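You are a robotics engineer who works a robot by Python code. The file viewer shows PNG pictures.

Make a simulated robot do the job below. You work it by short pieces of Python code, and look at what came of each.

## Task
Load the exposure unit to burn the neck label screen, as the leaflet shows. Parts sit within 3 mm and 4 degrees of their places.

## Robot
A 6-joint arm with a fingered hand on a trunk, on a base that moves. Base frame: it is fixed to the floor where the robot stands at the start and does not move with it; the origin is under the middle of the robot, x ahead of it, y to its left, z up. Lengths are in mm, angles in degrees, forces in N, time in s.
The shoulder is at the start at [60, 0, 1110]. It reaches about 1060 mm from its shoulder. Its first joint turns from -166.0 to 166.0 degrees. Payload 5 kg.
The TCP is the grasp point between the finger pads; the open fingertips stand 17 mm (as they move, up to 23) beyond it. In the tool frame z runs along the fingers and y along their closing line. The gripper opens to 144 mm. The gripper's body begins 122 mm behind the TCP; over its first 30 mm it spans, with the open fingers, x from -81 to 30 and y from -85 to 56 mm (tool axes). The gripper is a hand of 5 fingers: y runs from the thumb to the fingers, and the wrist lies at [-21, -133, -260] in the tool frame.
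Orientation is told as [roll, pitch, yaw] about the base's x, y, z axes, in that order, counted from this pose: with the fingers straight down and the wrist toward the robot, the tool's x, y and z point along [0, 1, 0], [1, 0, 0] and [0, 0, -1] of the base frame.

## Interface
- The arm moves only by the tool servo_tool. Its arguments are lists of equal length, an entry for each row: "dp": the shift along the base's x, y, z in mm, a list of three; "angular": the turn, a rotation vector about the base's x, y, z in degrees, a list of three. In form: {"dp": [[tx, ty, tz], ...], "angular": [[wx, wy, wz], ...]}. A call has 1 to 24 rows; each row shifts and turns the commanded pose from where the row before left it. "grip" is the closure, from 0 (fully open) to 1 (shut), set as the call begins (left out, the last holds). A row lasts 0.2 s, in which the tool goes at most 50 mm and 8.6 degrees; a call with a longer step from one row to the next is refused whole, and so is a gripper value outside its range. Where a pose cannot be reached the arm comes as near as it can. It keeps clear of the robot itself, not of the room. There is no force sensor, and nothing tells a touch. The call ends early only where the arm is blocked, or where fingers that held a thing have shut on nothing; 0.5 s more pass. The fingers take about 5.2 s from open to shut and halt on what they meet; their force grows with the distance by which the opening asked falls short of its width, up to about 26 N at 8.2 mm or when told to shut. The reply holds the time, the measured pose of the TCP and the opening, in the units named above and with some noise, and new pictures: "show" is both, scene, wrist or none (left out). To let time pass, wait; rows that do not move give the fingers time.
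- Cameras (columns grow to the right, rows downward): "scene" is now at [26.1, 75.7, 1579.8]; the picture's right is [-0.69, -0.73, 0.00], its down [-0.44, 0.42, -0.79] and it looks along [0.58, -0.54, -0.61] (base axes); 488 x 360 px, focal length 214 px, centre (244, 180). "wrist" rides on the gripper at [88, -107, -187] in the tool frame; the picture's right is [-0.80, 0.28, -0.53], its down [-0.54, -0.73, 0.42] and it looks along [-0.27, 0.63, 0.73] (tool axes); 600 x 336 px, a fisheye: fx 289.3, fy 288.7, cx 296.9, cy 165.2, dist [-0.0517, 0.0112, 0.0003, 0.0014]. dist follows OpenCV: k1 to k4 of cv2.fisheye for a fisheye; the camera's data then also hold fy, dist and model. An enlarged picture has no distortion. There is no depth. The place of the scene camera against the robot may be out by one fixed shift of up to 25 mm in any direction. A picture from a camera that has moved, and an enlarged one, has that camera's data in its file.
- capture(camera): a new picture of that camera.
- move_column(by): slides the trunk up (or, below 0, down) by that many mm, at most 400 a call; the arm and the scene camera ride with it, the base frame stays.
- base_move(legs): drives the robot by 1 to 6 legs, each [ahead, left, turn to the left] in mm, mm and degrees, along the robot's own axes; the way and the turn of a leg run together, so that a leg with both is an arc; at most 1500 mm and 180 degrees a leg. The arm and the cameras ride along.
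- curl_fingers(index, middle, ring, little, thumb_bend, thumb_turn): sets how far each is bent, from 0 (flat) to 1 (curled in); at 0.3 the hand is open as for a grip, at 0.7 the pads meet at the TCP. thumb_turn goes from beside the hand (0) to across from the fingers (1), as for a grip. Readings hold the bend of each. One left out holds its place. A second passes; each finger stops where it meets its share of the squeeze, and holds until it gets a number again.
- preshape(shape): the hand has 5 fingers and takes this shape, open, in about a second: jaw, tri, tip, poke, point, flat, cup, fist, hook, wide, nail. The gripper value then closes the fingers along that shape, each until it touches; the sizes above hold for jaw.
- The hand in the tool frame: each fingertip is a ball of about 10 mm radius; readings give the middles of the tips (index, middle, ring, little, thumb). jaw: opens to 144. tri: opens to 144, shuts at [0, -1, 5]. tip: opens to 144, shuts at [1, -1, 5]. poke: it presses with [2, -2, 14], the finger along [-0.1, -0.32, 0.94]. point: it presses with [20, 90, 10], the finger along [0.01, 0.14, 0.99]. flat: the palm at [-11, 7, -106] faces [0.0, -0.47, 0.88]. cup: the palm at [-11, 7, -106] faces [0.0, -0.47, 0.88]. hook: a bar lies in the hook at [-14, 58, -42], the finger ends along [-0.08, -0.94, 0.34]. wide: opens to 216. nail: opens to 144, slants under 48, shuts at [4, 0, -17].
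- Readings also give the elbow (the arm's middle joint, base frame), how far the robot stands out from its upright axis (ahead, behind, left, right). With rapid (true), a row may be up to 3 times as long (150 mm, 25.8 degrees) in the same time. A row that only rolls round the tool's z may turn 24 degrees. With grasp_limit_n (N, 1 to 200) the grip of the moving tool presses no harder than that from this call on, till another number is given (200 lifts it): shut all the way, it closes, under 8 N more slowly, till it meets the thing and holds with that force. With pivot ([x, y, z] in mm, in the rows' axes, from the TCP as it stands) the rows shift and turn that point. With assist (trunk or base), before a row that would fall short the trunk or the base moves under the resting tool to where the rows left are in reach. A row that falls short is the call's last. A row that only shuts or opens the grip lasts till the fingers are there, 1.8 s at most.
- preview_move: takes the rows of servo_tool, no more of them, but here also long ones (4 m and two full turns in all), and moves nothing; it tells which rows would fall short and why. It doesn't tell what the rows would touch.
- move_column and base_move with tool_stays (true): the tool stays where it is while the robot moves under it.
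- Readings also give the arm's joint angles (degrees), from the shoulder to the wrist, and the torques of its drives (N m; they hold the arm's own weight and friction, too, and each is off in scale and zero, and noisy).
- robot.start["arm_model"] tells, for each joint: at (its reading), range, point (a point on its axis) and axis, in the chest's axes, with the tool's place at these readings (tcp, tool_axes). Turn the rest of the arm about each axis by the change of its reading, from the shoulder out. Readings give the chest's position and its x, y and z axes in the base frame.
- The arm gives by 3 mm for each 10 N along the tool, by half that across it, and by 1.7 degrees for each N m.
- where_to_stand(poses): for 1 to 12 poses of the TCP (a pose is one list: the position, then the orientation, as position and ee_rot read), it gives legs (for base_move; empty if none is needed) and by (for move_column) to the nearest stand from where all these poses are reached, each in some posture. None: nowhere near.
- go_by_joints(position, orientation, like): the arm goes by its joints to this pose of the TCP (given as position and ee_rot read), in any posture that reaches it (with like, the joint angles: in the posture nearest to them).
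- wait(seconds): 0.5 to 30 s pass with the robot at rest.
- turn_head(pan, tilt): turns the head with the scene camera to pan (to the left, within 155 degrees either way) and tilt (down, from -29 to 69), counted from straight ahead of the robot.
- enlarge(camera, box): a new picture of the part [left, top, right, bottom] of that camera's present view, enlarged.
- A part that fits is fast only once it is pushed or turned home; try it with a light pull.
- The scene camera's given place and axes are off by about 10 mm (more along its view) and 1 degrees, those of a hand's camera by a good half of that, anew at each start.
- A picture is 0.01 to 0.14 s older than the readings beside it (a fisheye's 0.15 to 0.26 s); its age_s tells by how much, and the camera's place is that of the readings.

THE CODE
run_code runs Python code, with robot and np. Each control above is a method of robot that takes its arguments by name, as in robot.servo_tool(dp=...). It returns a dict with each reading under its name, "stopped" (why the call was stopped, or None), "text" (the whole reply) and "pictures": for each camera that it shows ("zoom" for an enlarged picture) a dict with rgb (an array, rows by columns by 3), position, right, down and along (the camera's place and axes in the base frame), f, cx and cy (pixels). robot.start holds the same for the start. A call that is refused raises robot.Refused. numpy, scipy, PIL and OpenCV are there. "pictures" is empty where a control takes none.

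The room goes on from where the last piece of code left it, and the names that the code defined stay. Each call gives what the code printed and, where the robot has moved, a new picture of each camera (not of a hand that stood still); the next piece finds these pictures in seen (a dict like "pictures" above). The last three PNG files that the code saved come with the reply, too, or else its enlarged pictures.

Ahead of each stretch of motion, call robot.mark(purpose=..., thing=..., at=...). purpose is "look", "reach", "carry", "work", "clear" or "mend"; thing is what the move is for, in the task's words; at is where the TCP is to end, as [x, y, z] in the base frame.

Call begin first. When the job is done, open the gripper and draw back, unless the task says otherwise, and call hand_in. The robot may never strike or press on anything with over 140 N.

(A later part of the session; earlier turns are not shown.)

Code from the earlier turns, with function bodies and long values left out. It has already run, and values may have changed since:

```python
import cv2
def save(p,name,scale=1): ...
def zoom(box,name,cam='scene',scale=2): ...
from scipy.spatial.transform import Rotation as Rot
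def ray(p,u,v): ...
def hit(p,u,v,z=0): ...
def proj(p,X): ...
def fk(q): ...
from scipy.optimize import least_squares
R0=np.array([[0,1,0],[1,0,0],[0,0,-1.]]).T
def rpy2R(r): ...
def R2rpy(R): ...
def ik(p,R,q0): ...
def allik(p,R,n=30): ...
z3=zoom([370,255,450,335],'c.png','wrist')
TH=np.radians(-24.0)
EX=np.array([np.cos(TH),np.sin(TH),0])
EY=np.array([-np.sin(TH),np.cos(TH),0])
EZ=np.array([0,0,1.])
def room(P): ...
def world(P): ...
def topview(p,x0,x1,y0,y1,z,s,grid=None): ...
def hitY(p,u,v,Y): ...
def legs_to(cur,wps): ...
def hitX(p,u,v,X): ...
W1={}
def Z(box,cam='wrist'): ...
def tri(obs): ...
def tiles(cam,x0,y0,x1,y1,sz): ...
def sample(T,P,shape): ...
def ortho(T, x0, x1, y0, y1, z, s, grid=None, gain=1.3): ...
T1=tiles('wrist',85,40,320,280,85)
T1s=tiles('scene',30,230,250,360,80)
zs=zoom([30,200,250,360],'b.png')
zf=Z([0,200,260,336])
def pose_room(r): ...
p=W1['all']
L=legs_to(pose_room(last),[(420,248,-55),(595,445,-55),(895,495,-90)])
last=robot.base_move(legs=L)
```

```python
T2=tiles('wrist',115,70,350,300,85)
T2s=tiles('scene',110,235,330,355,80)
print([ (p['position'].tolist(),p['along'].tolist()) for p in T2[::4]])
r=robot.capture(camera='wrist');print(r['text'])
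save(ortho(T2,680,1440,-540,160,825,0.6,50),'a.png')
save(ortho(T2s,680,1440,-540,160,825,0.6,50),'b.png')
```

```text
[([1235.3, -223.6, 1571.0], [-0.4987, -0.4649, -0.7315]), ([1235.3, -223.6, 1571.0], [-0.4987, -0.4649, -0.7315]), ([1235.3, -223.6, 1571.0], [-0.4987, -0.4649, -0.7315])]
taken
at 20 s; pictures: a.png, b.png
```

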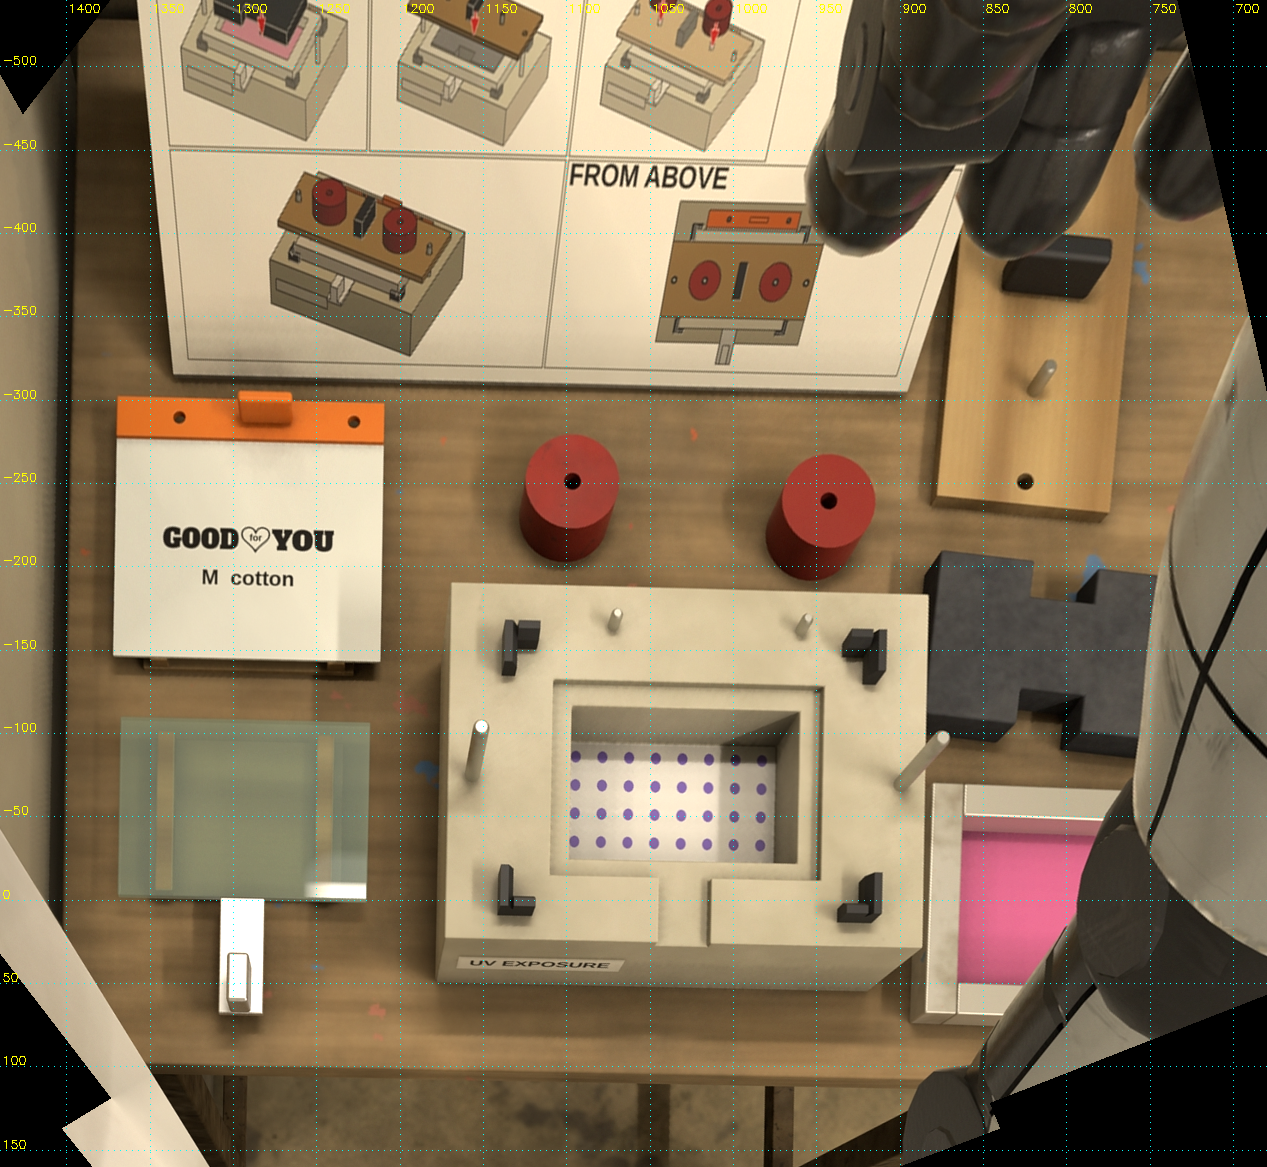

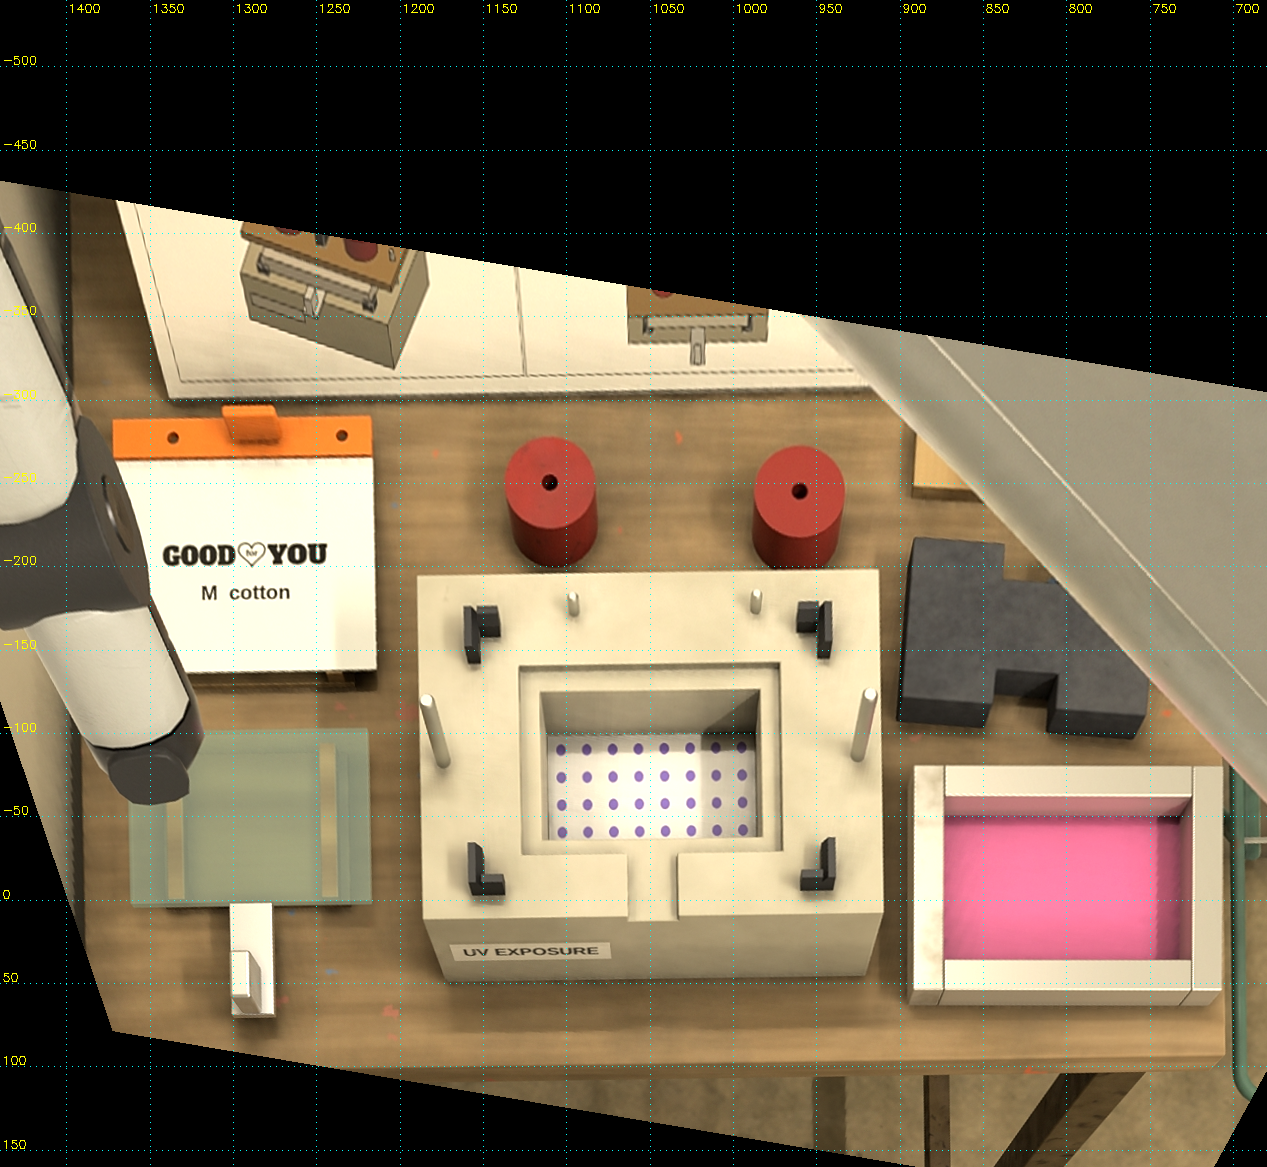

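```python
RW=np.c_[EX,EY,EZ]   # room->world
def Rtool(head,roll=0,pitch=0):
    # head: room angle of tool y; roll>0 leans wrist to tool -x; pitch>0 leans wrist forward (tool +y)
    R=Rot.from_euler('z',head,degrees=True).as_matrix()@R0
    return R@Rot.from_euler('y',roll,degrees=True).as_matrix()@Rot.from_euler('x',pitch,degrees=True).as_matrix()
print(Rtool(-90,10,0)@[0,0,-260],Rtool(-90,0,10)@[0,0,-260])
def chestT(r): return np.array(r['chest position']),np.array(r['chest axes']).T
def ik_room(P,R,q0,dz=0,r=None):
    c,Rc=chestT(r or last);return ik(Rc.T@(RW@np.array(P,float)-c-[0,0,dz]),Rc.T@RW@R,q0)
poses=dict(G1=((1293,52,865),0),G2=((1040,52,925),0),F1=((1278,-265,860),-90),F2=((1030,-125,925),-90),S1=((800,60,855),-90),S2=((1040,15,925),-90),P1=((820,-140,855),-90),P2=((1040,-45,935),-90),B1=((820,-365,865),-90),B2=((1040,-45,965),0),W1=((1105,-220,855),-90),W1b=((1100,-45,965),-90),W2=((955,-210,855),-90),W2b=((980,-45,965),-90))
for dz in (-100,-200,-280):
    q=np.array(last['joint angles']);print(dz)
    for k,(P,h) in poses.items():
        q,e=ik_room(P,Rtool(h),q,dz);print('  ',k,q,round(e,1))
zd=zoom([40,150,200,336],'a.png','wrist')
zl=zoom([160,15,330,185],'b.png','wrist')
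```

```text
[-45.1  -0.  256.1] [  0.  -45.1 256.1]
-100
   G1 [ -33.    15.6    0.   111.3   36.2   48.8 -103.9] 0.0
   G2 [  -1.5   -0.8    0.   122.1   20.6   76.  -130.3] 0.0
   F1 [ -32.3   44.8    0.    66.5  162.1  -46.7 -116.8] 0.0
   F2 [ -15.1    4.8    0.   115.9  164.   -28.7 -138.9] 2.7
   S1 [  10.5  -13.9    0.   147.   164.   -13.1 -166.7] 59.8
   S2 [ -23.2  -15.9    0.   136.7  157.6  -32.3 -124.9] 0.0
   P1 [   6.8   10.8    0.   121.5  164.    -9.8 -164.7] 40.0
   P2 [ -19.5   -7.2    0.   127.2  161.6  -31.4 -132.1] 0.0
   B1 [   3.4   39.2    0.    79.1  164.   -22.9 -156.5] 61.0
   B2 [  -1.2   11.5    0.   101.5   15.3   84.2 -127.6] 0.0
   W1 [-19.7  26.4   0.   97.2 -37.2  27.7  37.2] 0.0
   W1b [-27.7  -5.3   0.  120.8 -40.1  40.   38. ] 0.0
   W2 [ -4.2  20.6   0.  106.  -13.9  19.3   7.4] 0.0
   W2b [-10.3 -11.9   0.  127.2 -21.6  33.3  11.5] 0.0
-200
   G1 [-33.    8.8   0.  104.9  24.   60.1 -94.5] 0.0
   G2 [  -1.5   -6.2    0.   113.    11.9   90.  -125.6] 0.0
   F1 [-32.3  41.2   0.   58.5 -40.6  59.1  27.6] 0.0
   F2 [-14.7  -0.2   0.  106.8 -26.   44.5  12. ] 0.0
   S1 [ 25.7 -26.5   0.  140.4  16.5  40.6 -53.9] 0.0
   S2 [-23.2 -21.5   0.  126.6 -33.6  49.   22.1] 0.0
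   P1 [ 12.4   4.5   0.  111.6   7.3  32.9 -32. ] 0.0
   P2 [-19.5 -12.3   0.  117.5 -30.4  47.5  17.4] 0.0
   B1 [  8.4  41.3   0.   57.8  -6.5  51.8 -25.2] 0.0
   B2 [  -1.2    8.5    0.    91.1    7.7   97.8 -124.5] 0.0
   W1 [-19.7  20.3   0.   91.1 -31.3  40.6  23.1] 0.0
   W1b [-27.7  -9.    0.  110.2 -37.1  55.3  24. ] 0.0
   W2 [ -4.2  13.8   0.  100.  -14.   34.   -0.5] 0.0
   W2b [-10.2 -15.6   0.  116.2 -22.3  50.3   1.9] 0.0
-280
   G1 [-33.    5.9   0.   96.9  16.2  70.5 -89.7] 0.0
   G2 [  -1.5   -7.5    0.   103.1    5.7  101.8 -123.6] 0.0
   F1 [-32.3  41.6   0.   46.6 -41.6  71.9  18. ] 0.0
   F2 [-14.7  -1.5   0.   96.9 -27.1  57.3   4.6] 0.0
   S1 [ 25.8 -29.8   0.  131.1   6.8  54.1 -50. ] 0.0
   S2 [-23.1 -22.5   0.  116.2 -34.   61.9  13.1] 0.0
   P1 [ 12.5   1.1   0.  103.9  -0.1  45.5 -30.7] 0.0
   P2 [-19.4 -13.3   0.  107.2 -31.1  60.4   9.2] 0.0
   B1 [  8.4  42.    0.   45.4 -11.9  65.7 -27.7] 0.0
   B2 [  -1.1    8.8    0.    79.6    1.5  110.1 -123.5] 0.0
   W1 [-19.7  17.8   0.   83.2 -30.6  52.3  14.5] 0.0
   W1b [-27.7  -9.1   0.   99.1 -38.   67.9  15. ] 0.0
   W2 [ -4.1  10.9   0.   92.3 -16.1  46.4  -5.4] 0.0
   W2b [-10.2 -15.5   0.  105.  -24.9  63.5  -4.2] 0.0
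at 20 s; pictures: a.png, b.png
```

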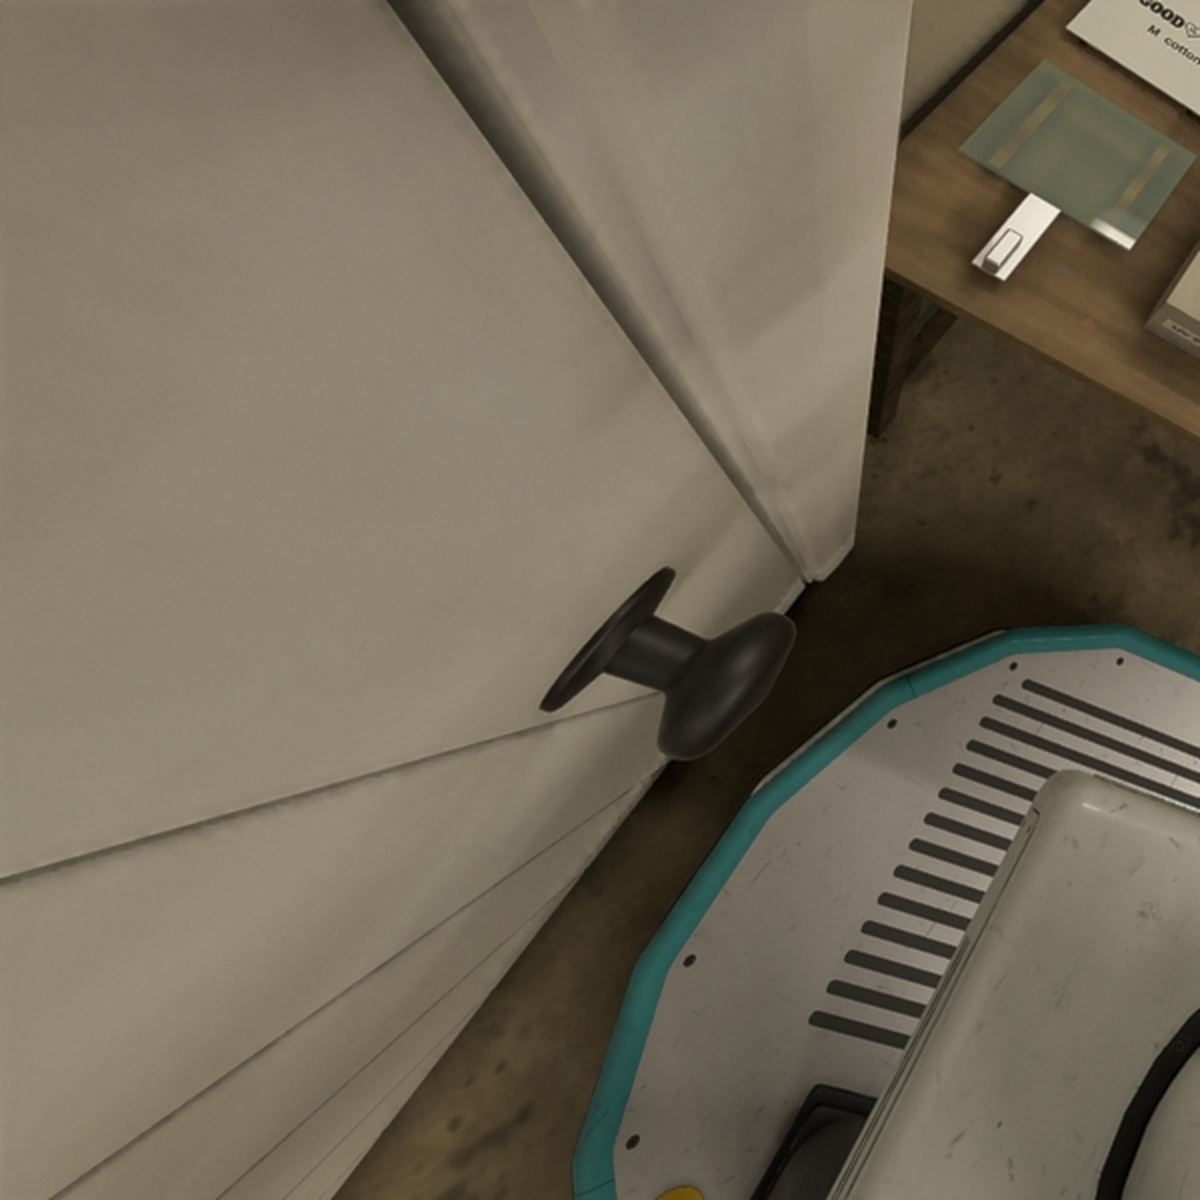

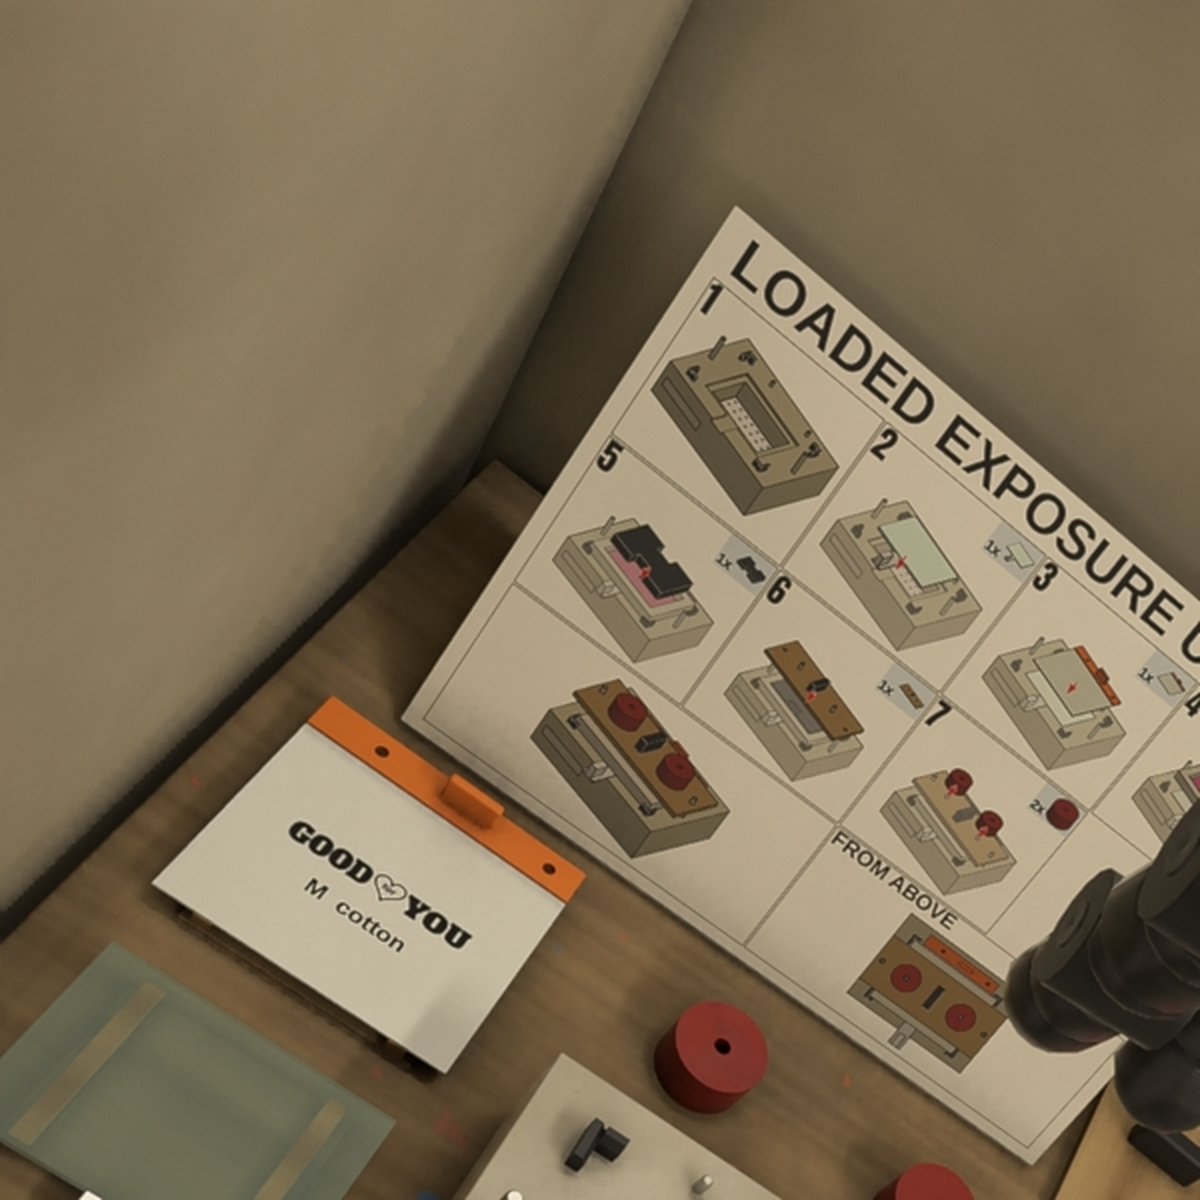

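```python
print('casing',room(hit(zd,855/2,546/2,0)),room(hit(zd,820/2,582/2,0)))
R2=last
robot.mark(purpose="reach",thing="glass",at=list(world([1293,52,865])))
last=robot.move_column(by=-200);print(last['stopped'])
last=robot.preshape(shape='tri')
last=robot.turn_head(pan=0,tilt=48);print(last['text'])
R3=last
T3=tiles('wrist',110,20,400,290,85)
```

```text
casing [1294.4  205.6    0. ] [1302.7  255.     0. ]
None
t: 24.6
position: [1112.0, -284.8, 1183.8]
ee_rot: [-0.1, -0.1, -113.7]
width: 142.2
shape: tri
bend: [0.31, 0.3, 0.95, 0.96, 0.3, 0.97]
fingertips: [[11.7, 81.2, 5.5], [-11.9, 82.1, 5.8], [-35.1, -11.3, -78.8], [-52.6, -12.0, -86.7], [-0.5, -83.2, 2.8]]
joint angles: [-62.6, -25.7, 0.0, 92.4, -70.3, 114.5, 16.9]
joint torques: [-1.09, -3.79, 0.23, -13.65, -1.28, -1.96, -0.1]
elbow: [916.2, 127.1, 1246.3]
trunk travel left (down, up): [-319.0, 271.0]
robot x, y, heading: [1015.3, 87.4, -113.6]
stands out: [413.0, 319.0, 343.0, 319.0]
chest position: [1017.5, 89.2, 910.8]
chest axes: [[-0.4023, -0.9155, 0.0001], [0.9155, -0.4023, -0.0007], [0.0007, -0.0002, 1.0]]
head pan, tilt: [0.0, 48.1]
at 25 s; pictures: scene, wrist, 092_zoom.png, 093_zoom.png, 094_zoom.png
```

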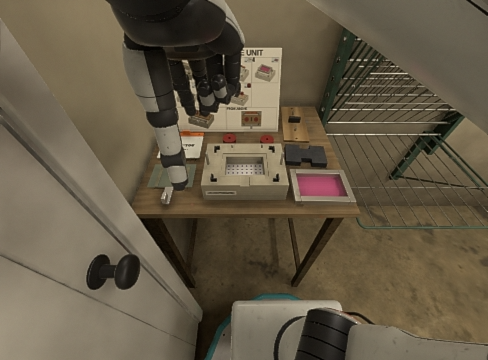

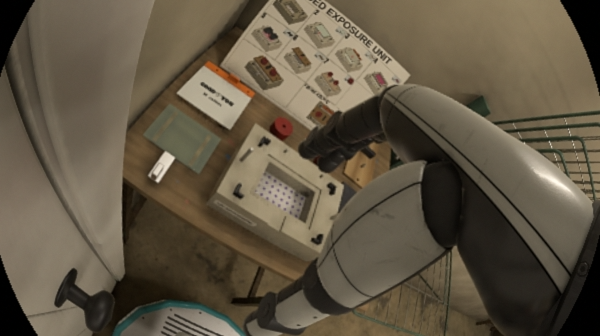

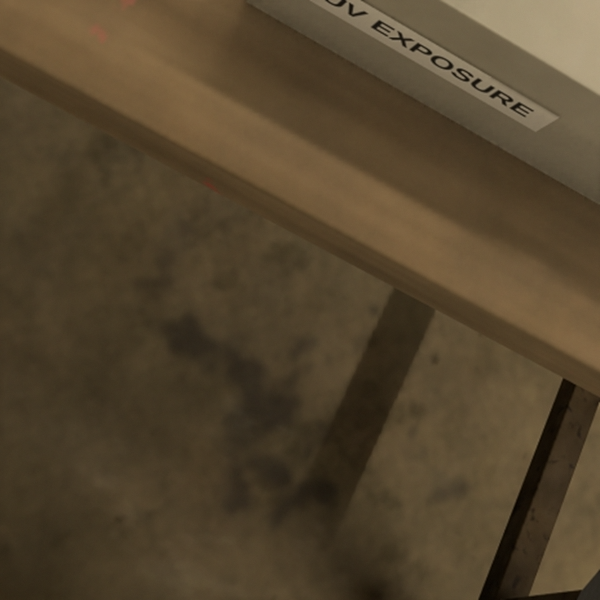

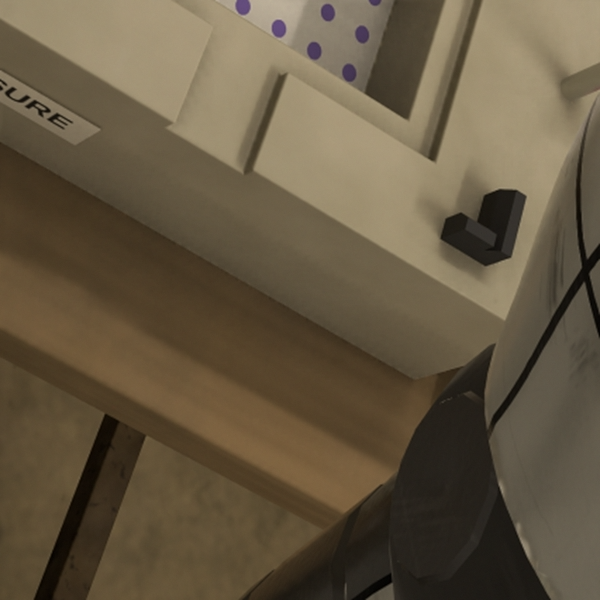

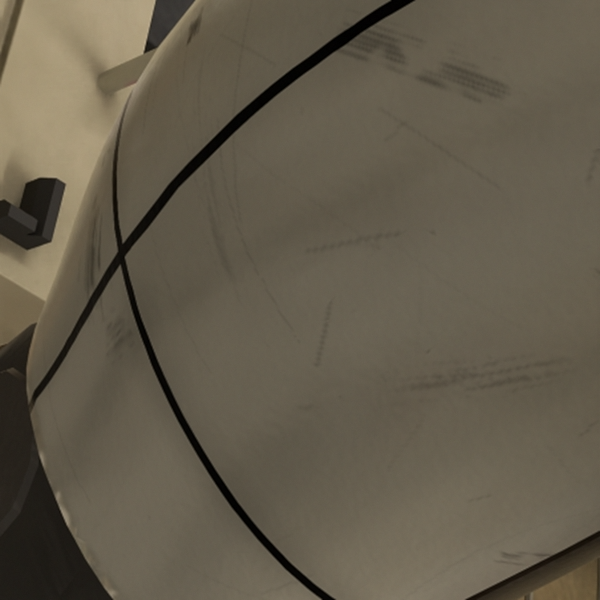

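```python
T3s=tiles('scene',130,100,365,222,80)
def blank(): save(np.zeros((8,8,3),np.uint8),'a.png')
def tcp(r=None):
    r=r or last;return room(r['position']),RW.T@rpy2R(r['ee_rot'])
def camT(p):
    R=np.c_[p['right'],p['down'],p['along']];U,_,Vt=np.linalg.svd(R);return room(p['position']),RW.T@U@Vt
for rr,p in ((robot.start,robot.start['pictures']['wrist']),(R2,T2[0]),(R3,T3[0])):
    P,R=tcp(rr);c,Rc=camT(p);print(np.round(R.T@(c-P),2).tolist(),np.round(Rot.from_matrix(R.T@Rc).as_rotvec(degrees=True),2).tolist())
def rows(wps,start=None,step=35,astep=7,ease=True):
    P,R=start or tcp();dp=[];an=[]
    for w in wps:
        P1=np.array(w[0],float);R1=w[1] if len(w)>1 and w[1] is not None else R;st=w[2] if len(w)>2 else step
        d=P1-P;rv=Rot.from_matrix(R1@R.T).as_rotvec(degrees=True)
        n=int(max(1,np.ceil(np.linalg.norm(d)/st),np.ceil(np.linalg.norm(rv)/astep)))
        dp+=[(RW@d/n).tolist()]*n;an+=[(RW@rv/n).tolist()]*n;P,R=P1,R1
    return dp,an
def show(r=None):
    r=r or last;P,R=tcp(r)
    print('t',r['t'],'stop',r['stopped'],'P',P,'head %.2f'%np.degrees(np.arctan2(R[1,1],R[0,1])),'ztilt',np.degrees(R[:2,2]),'w',r['width'],'tips',[r['fingertips'][i] for i in (0,1,4)],'q',r['joint angles'],'tq',r['joint torques'])
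def go(wps,start=None,step=35,astep=7,**kw):
    global last
    dp,an=rows(wps,start,step,astep)
    for i in range(0,len(dp),24):
        last=robot.servo_tool(dp=dp[i:i+24],angular=an[i:i+24],**kw)
        if last['stopped']: break
    show();return last
def mark(purpose,thing,P): robot.mark(purpose=purpose,thing=thing,at=[float(v) for v in world(P)])
wps=[((1170,50,1060),Rtool(0))]
dp,an=rows(wps);print(robot.preview_move(dp=dp,angular=an)['text'])
mark('reach','glass',(1293,52,865))
go(wps,grip=0.55)
R4=last
T4s=tiles('scene',130,100,365,222,80)
blank()
```

```text
[87.4, -108.73, -187.71] [-35.19, 46.11, 142.22]
[87.17, -105.94, -188.71] [-35.0, 45.86, 142.29]
[87.05, -106.39, -187.44] [-34.98, 45.72, 142.23]
every row is in reach
fingertips at the last pose, as now bent (base frame): [[1166.0, -452.0, 1055.0], [1157.0, -474.0, 1054.0], [1063.0, -457.0, 1139.0], [1056.0, -473.0, 1147.0], [1011.0, -396.0, 1058.0]]
t 27.7 stop None P [1169.9   49.8 1060.9] head -0.20 ztilt [ 0.1 -0.1] w 64.5 tips [[12.0, 41.9, 5.5], [-12.7, 42.1, 4.8], [0.6, -43.4, 3.7]] q [-19.2, -2.6, 0.0, 90.3, 6.2, 96.0, -102.0] tq [-0.78, -13.32, 0.75, -15.31, 1.65, 0.3, -0.19]
at 28 s; pictures: scene, wrist, a.png
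```

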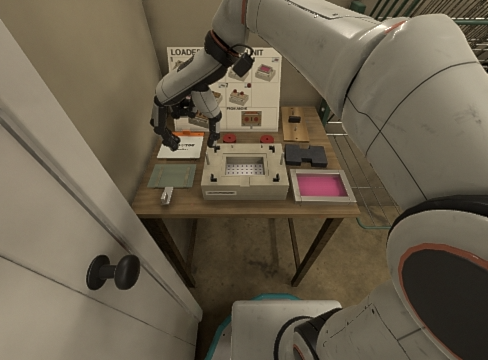

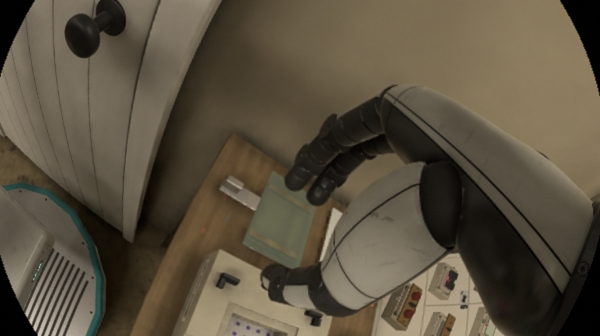

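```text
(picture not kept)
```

```python
T4=tiles('wrist',170,140,360,336,85)+[Z([x,330,x+110,336]) for x in (140,220)]
P,R=tcp(R4);c,Rc=camT(T4[0]);print(np.round(R.T@(c-P),2).tolist(),np.round(Rot.from_matrix(R.T@Rc).as_rotvec(degrees=True),2).tolist())
print(T3s[0]['position'],T4s[0]['position'],T3s[0]['along'].tolist(),T4s[0]['along'].tolist())
save(ortho(T3,680,1440,-540,160,825,0.6),'a.png')
save(ortho(T3s,680,1440,-540,160,825,0.6),'b.png')
save(ortho(T4,680,1440,-540,160,825,0.6),'c.png')
```

```text
[86.18, -107.73, -187.54] [-34.85, 45.85, 142.23]
[1141.6  -13.7 1359.6] [1141.5  -14.6 1359.6] [-0.2689, -0.6115, -0.7441] [-0.2688, -0.611, -0.7446]
at 28 s; pictures: a.png, b.png, c.png
```

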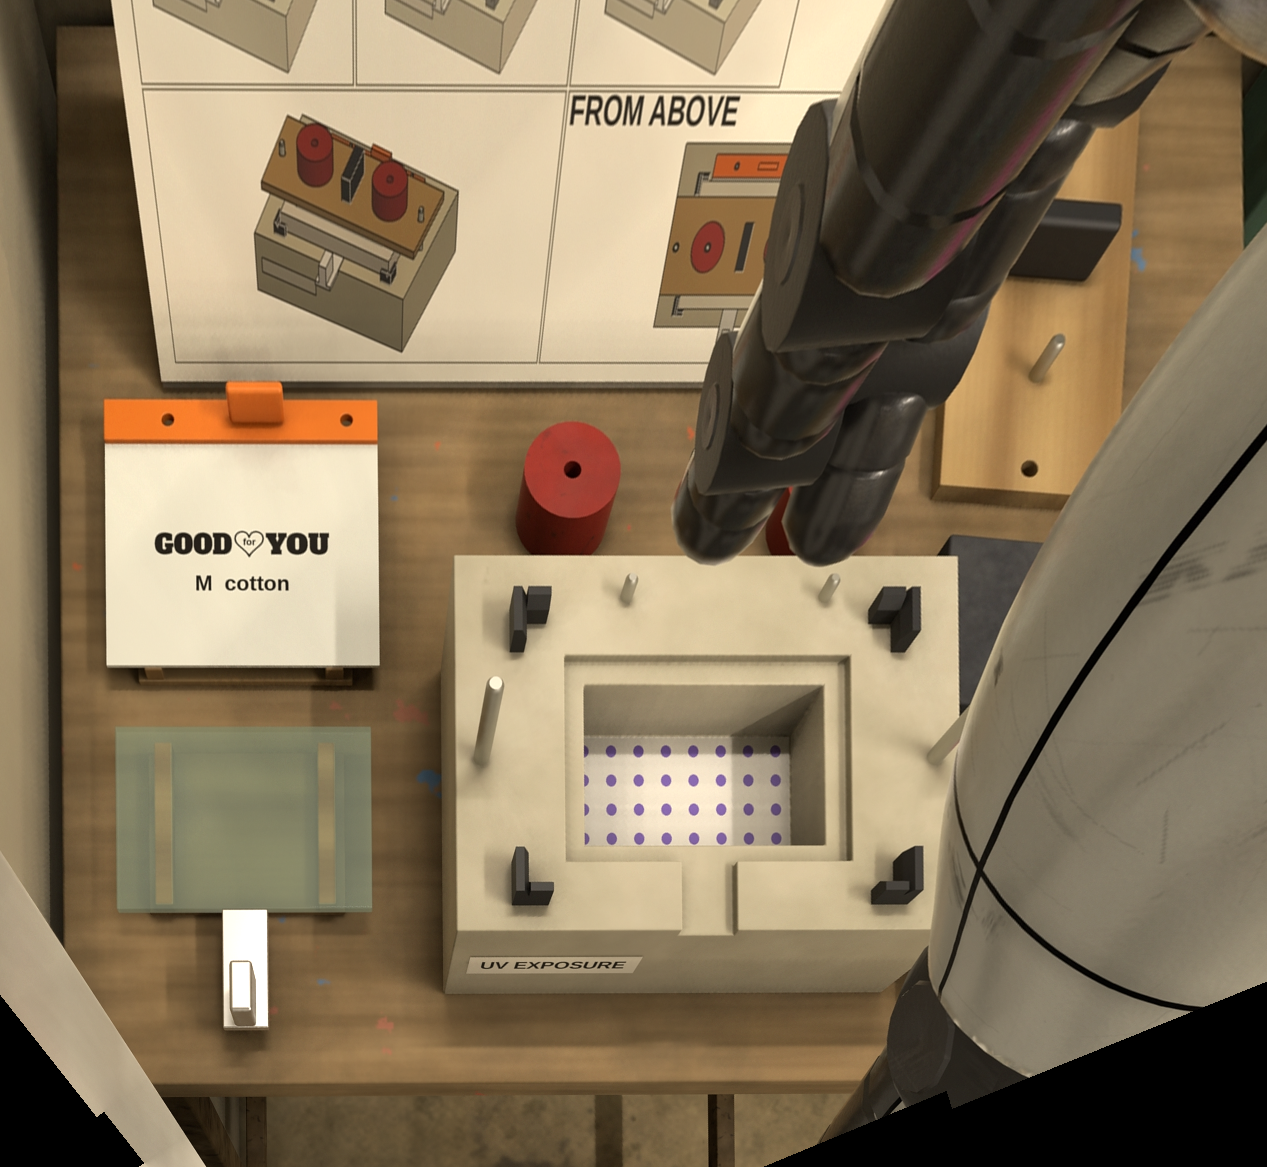

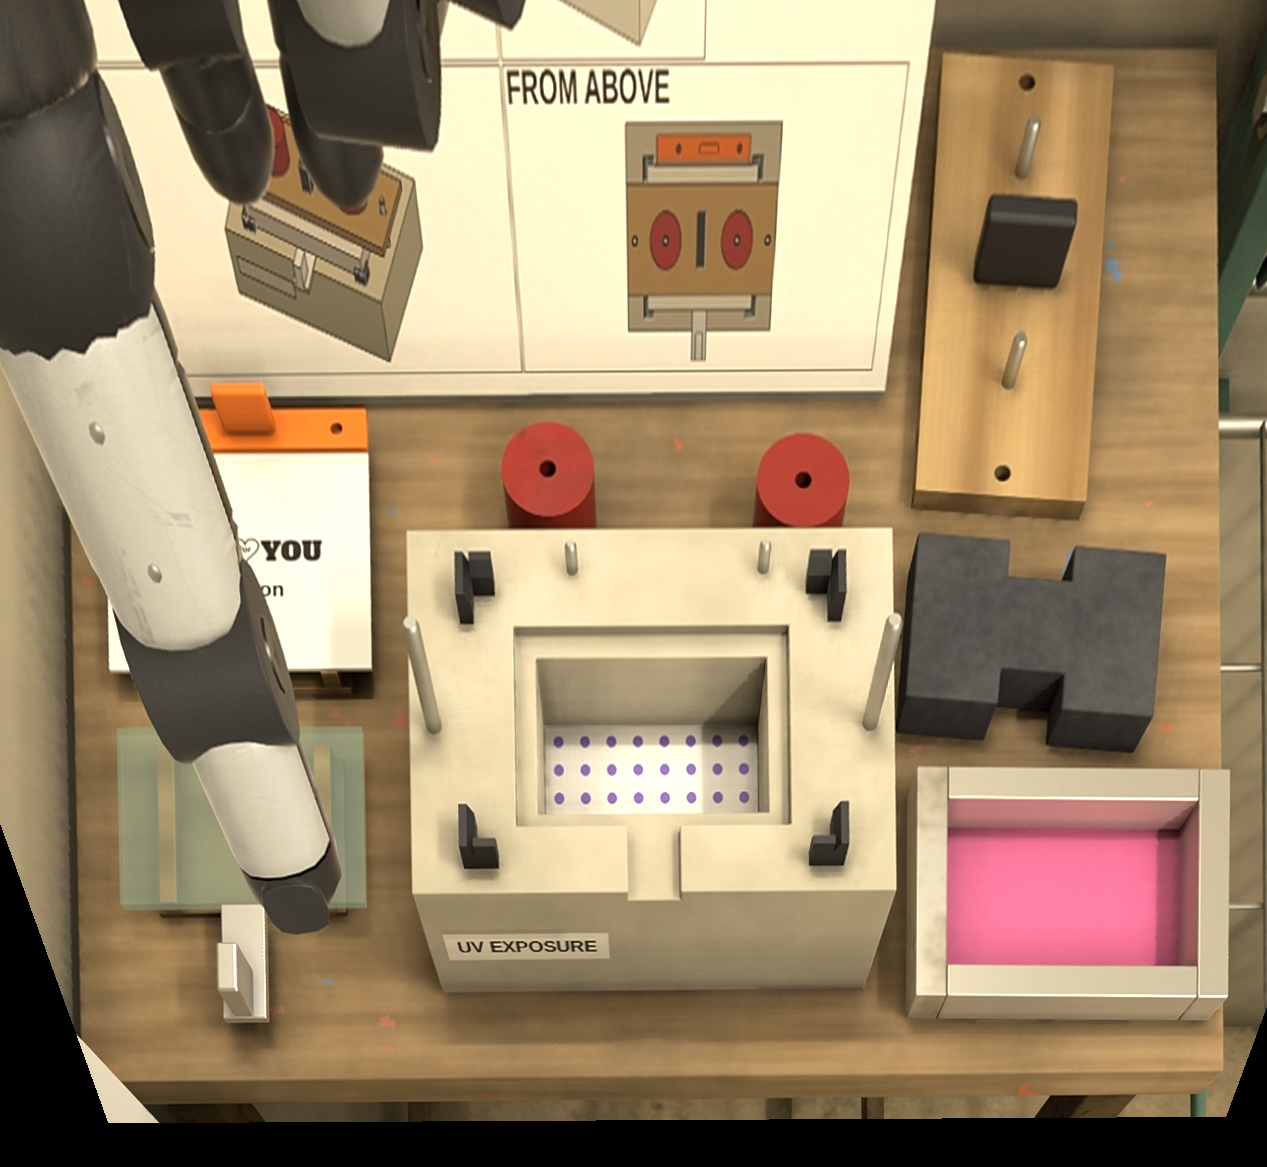

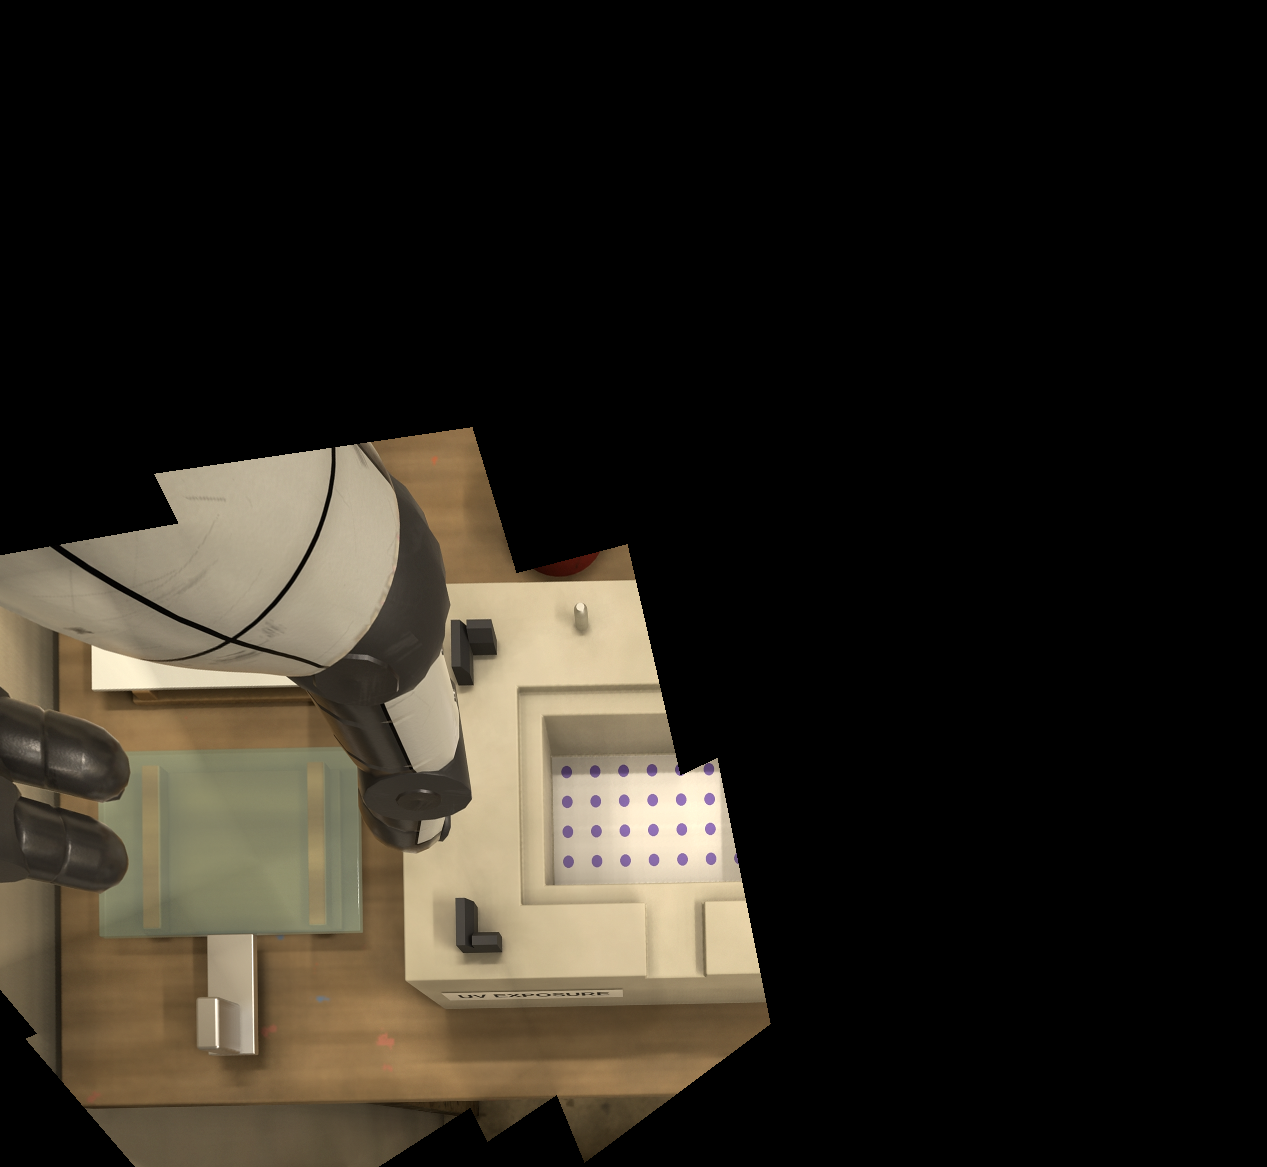

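```python
last=robot.wait(seconds=0.5);show();R4b=last
T4o=T4
T4=tiles('wrist',170,140,360,336,85)+[Z([x,330,x+110,336]) for x in (140,220)]+[Z([130,330,370,336])]
T4s=tiles('scene',130,100,365,222,80)
a=ortho(T4o,1000,1400,-100,120,825,0.3).mean(2);b=ortho(T4[:-1],1000,1400,-100,120,825,0.3).mean(2)
print(cv2.phaseCorrelate(a[250:650,100:1100],b[250:650,100:1100]),T4o[0]['position'],T4[0]['position'],T4o[0]['along'].tolist(),T4[0]['along'].tolist())
VT=dict(A=T1,B=T2,C=T2s,D=T3,E=T3s,F=T4o)
pts={
'uBL':dict(A=(280,629),B=(452,583),C=(418,576),D=(455,556),E=(407,531)),
'uBR':dict(A=(763,627),B=(928,595),C=(878,569),D=(958,557),E=(892,528)),
'uFL':dict(A=(282,983),B=(446,937),C=(424,918),D=(458,930),E=(413,893),F=(406,980)),
'uFR':dict(A=(766,981),B=(922,947),C=(883,911),E=(896,889)),
'rBL':dict(A=(386,722),B=(554,679),C=(519,666),D=(565,655),E=(514,627),F=(518,687)),
'rBR':dict(A=(659,720),B=(824,686),C=(780,662),D=(851,655),E=(789,625)),
'rFL':dict(A=(387,917),B=(551,875),C=(522,855),D=(566,861),E=(517,826),F=(521,905)),
'rFR':dict(A=(660,915),B=(821,880),C=(782,851),D=(853,860),E=(791,823)),
'wellBL':dict(A=(413,746),B=(572,706),C=(540,692),D=(584,685),E=(537,659),F=(543,716)),
'slotL':dict(A=(496,917),B=(659,877),C=(627,853),D=(682,861),E=(627,825),F=(645,903)),
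'slotR':dict(A=(549,917),B=(712,879),C=(678,853),D=(738,861),E=(681,825),F=(705,902)),
'fh1':dict(A=(80,456),B=(179.5,417.5),C=(173,438),D=(167.5,419.5)),
'fh2':dict(A=(255.5,455.5),B=(354,422),C=(342,435.5),D=(346.5,420),E=(336,428.5)),
'fBL':dict(A=(17,437),B=(118,397),C=(113,420),D=(104,400)),
'fBR':dict(A=(289,436),B=(384,404),C=(372,416),D=(377,401),E=(366,409)),
'fFL':dict(A=(21,694),B=(113,656),D=(107,665),E=(110,671),F=(92,690)),
'tabL':dict(A=(117,433),B=(239,393),C=(223,408),D=(227,384),E=(211,385)),
'tabR':dict(A=(170,433),B=(291,394),C=(274,407),D=(281,384),E=(264,385)),
'w1':dict(A=(460.5,512),B=(572.5,481.5),C=(549.5,483),D=(572.5,470),E=(547.5,468.5)),
'w2':dict(A=(720,524),B=(829,501),C=(799.5,491.5),E=(803,480)),
'bh1':dict(A=(943,494),B=(1025,482),D=(1029.5,468.5),E=(1002.5,473)),
'bh2':dict(A=(970,104),E=(1027,82)),
'bFL':dict(A=(856,510),B=(937,496),D=(941,487),E=(916,491)),
'bFR':dict(A=(1030,522),B=(1109,512),E=(1086,501)),
'bpin':dict(A=(944,383),B=(1050,365),D=(1059,340),E=(1019,337)),
'bhandTL':dict(A=(904,262),E=(989,206)),
'bhandTR':dict(A=(993,267),B=(1110,248),D=(1121,215),E=(1076,210)),
'red':dict(A=(311,1040),B=(377,1010),C=(390,1011),D=(385,1024),E=(387,1022),F=(385,1040)),
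'blue':dict(A=(249,998),B=(316,968),C=(330,971),D=(322,982),E=(326,981),F=(321,999)),
'red2':dict(A=(620,455),B=(693,434),C=(679,437),E=(678,444)),
'blue2':dict(A=(1067,278),D=(1139,256),E=(1113,268)),
'uFLb':dict(B=(436,981),C=(446,981),D=(445,993),E=(444,991),F=(448,1008)),
'tL':dict(A=(236,786),B=(481.5,726.5),C=(426,701),D=(495.5,683),E=(410,624)),
'tR':dict(A=(704,784),B=(943,737),C=(870,694),E=(894,621)),
'sL':dict(A=(432,657),B=(617,612),C=(573,596),D=(631,579),E=(571,546),F=(580,607)),
'sR':dict(A=(625,656),B=(807,618),C=(756,593),D=(833,579),E=(765,545)),
'gBL':dict(A=(25,758),B=(121,717),D=(116,727),E=(117,729)),
'gBR':dict(B=(370,723),C=(367,729),D=(371,727),E=(363,727),F=(358,747)),
'gsL':dict(A=(130,935),B=(221,898),C=(230,904),D=(223,910),E=(222,906),F=(207,935)),
'gsR':dict(A=(174,935),B=(264,899),C=(271,903),D=(267,910),E=(264,906),F=(252,934)),
'ghBL':dict(A=(110,996),B=(228,953),C=(231,951),D=(230,961),E=(217,943),F=(196,998)),
'ghFR':dict(A=(131,1043),B=(246,1000),C=(250,996),D=(251,1009),E=(237,990),F=(219,1048)),
'frBL':dict(A=(844,802),B=(933,783),C=(915,766),E=(918,767)),
'frBR':dict(A=(1162,806),C=(1222,767),E=(1229,771)),
'frFL':dict(A=(842,1032),B=(926,1013),C=(915,990),E=(917,995)),
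'frFR':dict(A=(1161,1036),C=(1222,989),E=(1228,998)),
'foBL':dict(A=(845,569),B=(942,550),C=(914,538),E=(919,533)),
'foBR':dict(A=(1098,591),E=(1165,554)),
'foFR':dict(A=(1087,754),E=(1153,714)),
'foN1':dict(A=(929,705),B=(1020,688),C=(996,670),E=(1001,668)),
'foN2':dict(A=(1000,617),B=(1092,603),E=(1072,581)),
}
def opx2ray(T,u,v,x1=1440,y0=-540,s=.6,z=825):
    c,R=camT(T[0]);d=R.T@(np.array([x1-u*s,y0+v*s,z])-c);return d/np.linalg.norm(d)
names=list(pts);obs=[(i,k,opx2ray(VT[k],*uv,x1=1420 if k=='A' else 1440)) for i,n in enumerate(names) for k,uv in pts[n].items()]
def app(cR,e): return cR[0]+cR[1]@e[:3],cR[1]@Rot.from_rotvec(e[3:],degrees=True).as_matrix()
base={k:camT(T[0]) for k,T in VT.items()}
sig=dict(A=[15,15,2,.2,.2,2],B=[15,15,2,.2,.2,2],C=[5,5,2,.3,.3,.5],D=[.3]*3+[.03]*3,E=[.3]*3+[.03]*3,F=[.3]*3+[.03]*3)
def cams(x):
    o={}
    for j,k in enumerate('ABCDEF'):
        c,R=app(base[k],x[6:12] if k in 'CE' else x[:6]);e=x[12+6*j:18+6*j]
        o[k]=(c+e[:3],Rot.from_rotvec(e[3:],degrees=True).as_matrix()@R)
    return o
def res(x):
    C=cams(x);X=x[48:].reshape(-1,3);r=[np.cross(X[i]-C[k][0],C[k][1]@d)/0.4 for i,k,d in obs]
    return np.r_[np.concatenate(r),x[:6]/[6,6,6,.6,.6,.6],x[6:12]/[20,20,20,1,1,1],x[12:48]/np.concatenate([sig[k] for k in 'ABCDEF'])]
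x0=np.r_[np.zeros(48),np.tile([1050,-100,850.],len(names))]
sol=least_squares(res,x0,method='lm');x=sol.x
np.set_printoptions(precision=2)
print(x[:48].reshape(-1,6),np.sqrt(np.mean(sol.fun**2)))
BP={n:x[48+3*i:51+3*i] for i,n in enumerate(names)}
for n in names: print(n,BP[n].round(1),end='; ')
CAM0=cams(x);HE=x[:6].copy();SE=x[6:12].copy();blank()
```

```text
t 28.2 stop None P [1169.6   49.7 1060.6] head -0.20 ztilt [-0.  -0.1] w 64.5 tips [[12.0, 41.9, 5.5], [-12.7, 42.1, 4.8], [0.6, -43.4, 3.7]] q [-19.1, -2.6, 0.0, 90.3, 6.1, 96.0, -102.0] tq [-0.59, -14.23, 0.72, -14.17, 1.73, 0.23, -0.11]
((3.66334405919622, 3.5101054558081444), 0.40326843948076574) [1025.9 -307.1 1248.1] [1025.6 -307.2 1247.9] [0.463, -0.5003, -0.7316] [0.4628, -0.4999, -0.7321]
[[ -2.27  -1.35   3.    -0.03   0.95  -0.55]
 [ -4.42 -17.17 -19.47  -0.3    0.6   -0.32]
 [  2.43  -2.07   0.65   0.3    0.03   0.33]
 [ -6.07  10.74  -2.05   0.13   0.06   1.57]
 [ -0.43  -0.38   0.66  -0.03  -0.12   0.13]
 [  0.    -0.01  -0.08  -0.     0.     0.07]
 [  0.     0.01  -0.01   0.     0.    -0.  ]
 [ -0.     0.     0.11  -0.    -0.01  -0.07]] 0.5094212123398706
uBL [1170.7 -115.9  928.5]; uBR [ 923.8 -119.2  929.4]; uFL [1168.7   65.4  926.2]; uFR [921.4  62.6 927.5]; rBL [1116.8  -68.8  927.7]; rBR [976.5 -70.4 928.7]; rFL [1115.7   31.4  926.6]; rFR [975.5  30.  928.1]; wellBL [1106.1  -58.6  922.4]; slotL [1059.4   31.1  927.6]; slotR [1032.    31.1  927.9]; fh1 [1321.2 -237.7  875.2]; fh2 [1224.1 -238.9  875.7]; fBL [1355.5 -247.5  875.5]; fBR [1207.4 -251.4  874.1]; fFL [1354.7 -105.2  872.2]; tabL [1286.8 -239.8  891.4]; tabR [1258.4 -240.5  891.3]; w1 [1103.4 -201.4  888. ]; w2 [ 961.7 -196.   888.8]; bh1 [ 843.5 -224.8  871. ]; bh2 [ 829.8 -445.8  872.4]; bFL [ 892.7 -215.8  869.4]; bFR [ 794.6 -210.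   870.4]; bpin [ 840.5 -276.5  888.4]; bhandTL [ 860.8 -336.7  895.9]; bhandTR [ 812.7 -335.5  895.7]; red [1202.1   82.9  857.4]; blue [1237.5   59.7  857.7]; red2 [1030.  -252.1  860.6]; blue2 [ 775.4 -354.2  864.1]; uFLb [1168.4   64.7  856.6]; tL [1158.   -18.1  973.1]; tR [935.5 -20.8 974.1]; sL [1087.3  -97.9  937.9]; sR [990.  -99.1 938.2]; gBL [1348.7  -69.2  875.4]; gBR [1210.5  -71.3  875.3]; gsL [1290.9   28.6  873.7]; gsR [1267.1   28.2  873.4]; ghBL [1283.9   66.4  894.3]; ghFR [1273.4   91.2  893.2]; frBL [895.2 -47.4 879.3]; frBR [718.6 -45.8 880.9]; frFL [895.5  80.6 878.2]; frFR [718.4  81.7 880. ]; foBL [ 895.3 -175.9  882. ]; foBR [ 755.4 -165.7  881.8]; foFR [761.5 -75.7 881.1]; foN1 [ 848.5 -101.4  881.1]; foN2 [ 809.2 -150.2  881.9];
at 28 s; pictures: scene, wrist, a.png
```

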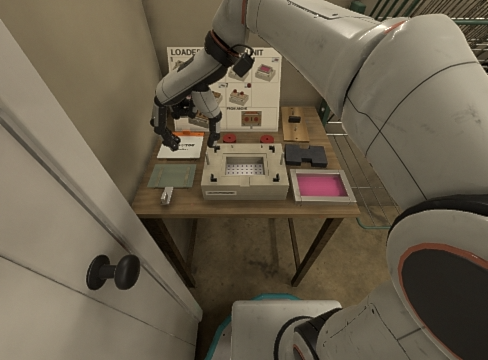

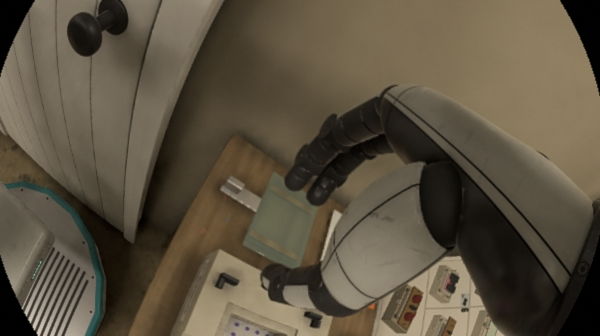

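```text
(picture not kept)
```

```python
def fix(T,cR):
    c,R=cR;Rw=RW@R
    return [dict(p,position=RW@c,right=Rw[:,0],down=Rw[:,1],along=Rw[:,2]) for p in T]
V={k:fix(VT[k],CAM0[k]) for k in VT}
save(ortho(V['D'],910,1185,-135,85,928,0.22,20),'a.png')
save(ortho(V['A'],910,1185,-135,85,928,0.22,20),'b.png')
save(np.hstack([ortho(V[k],1195,1365,-265,110,875,0.35,20) for k in 'ADF']),'c.png')
```

```text
at 28 s; pictures: a.png, b.png, c.png
```

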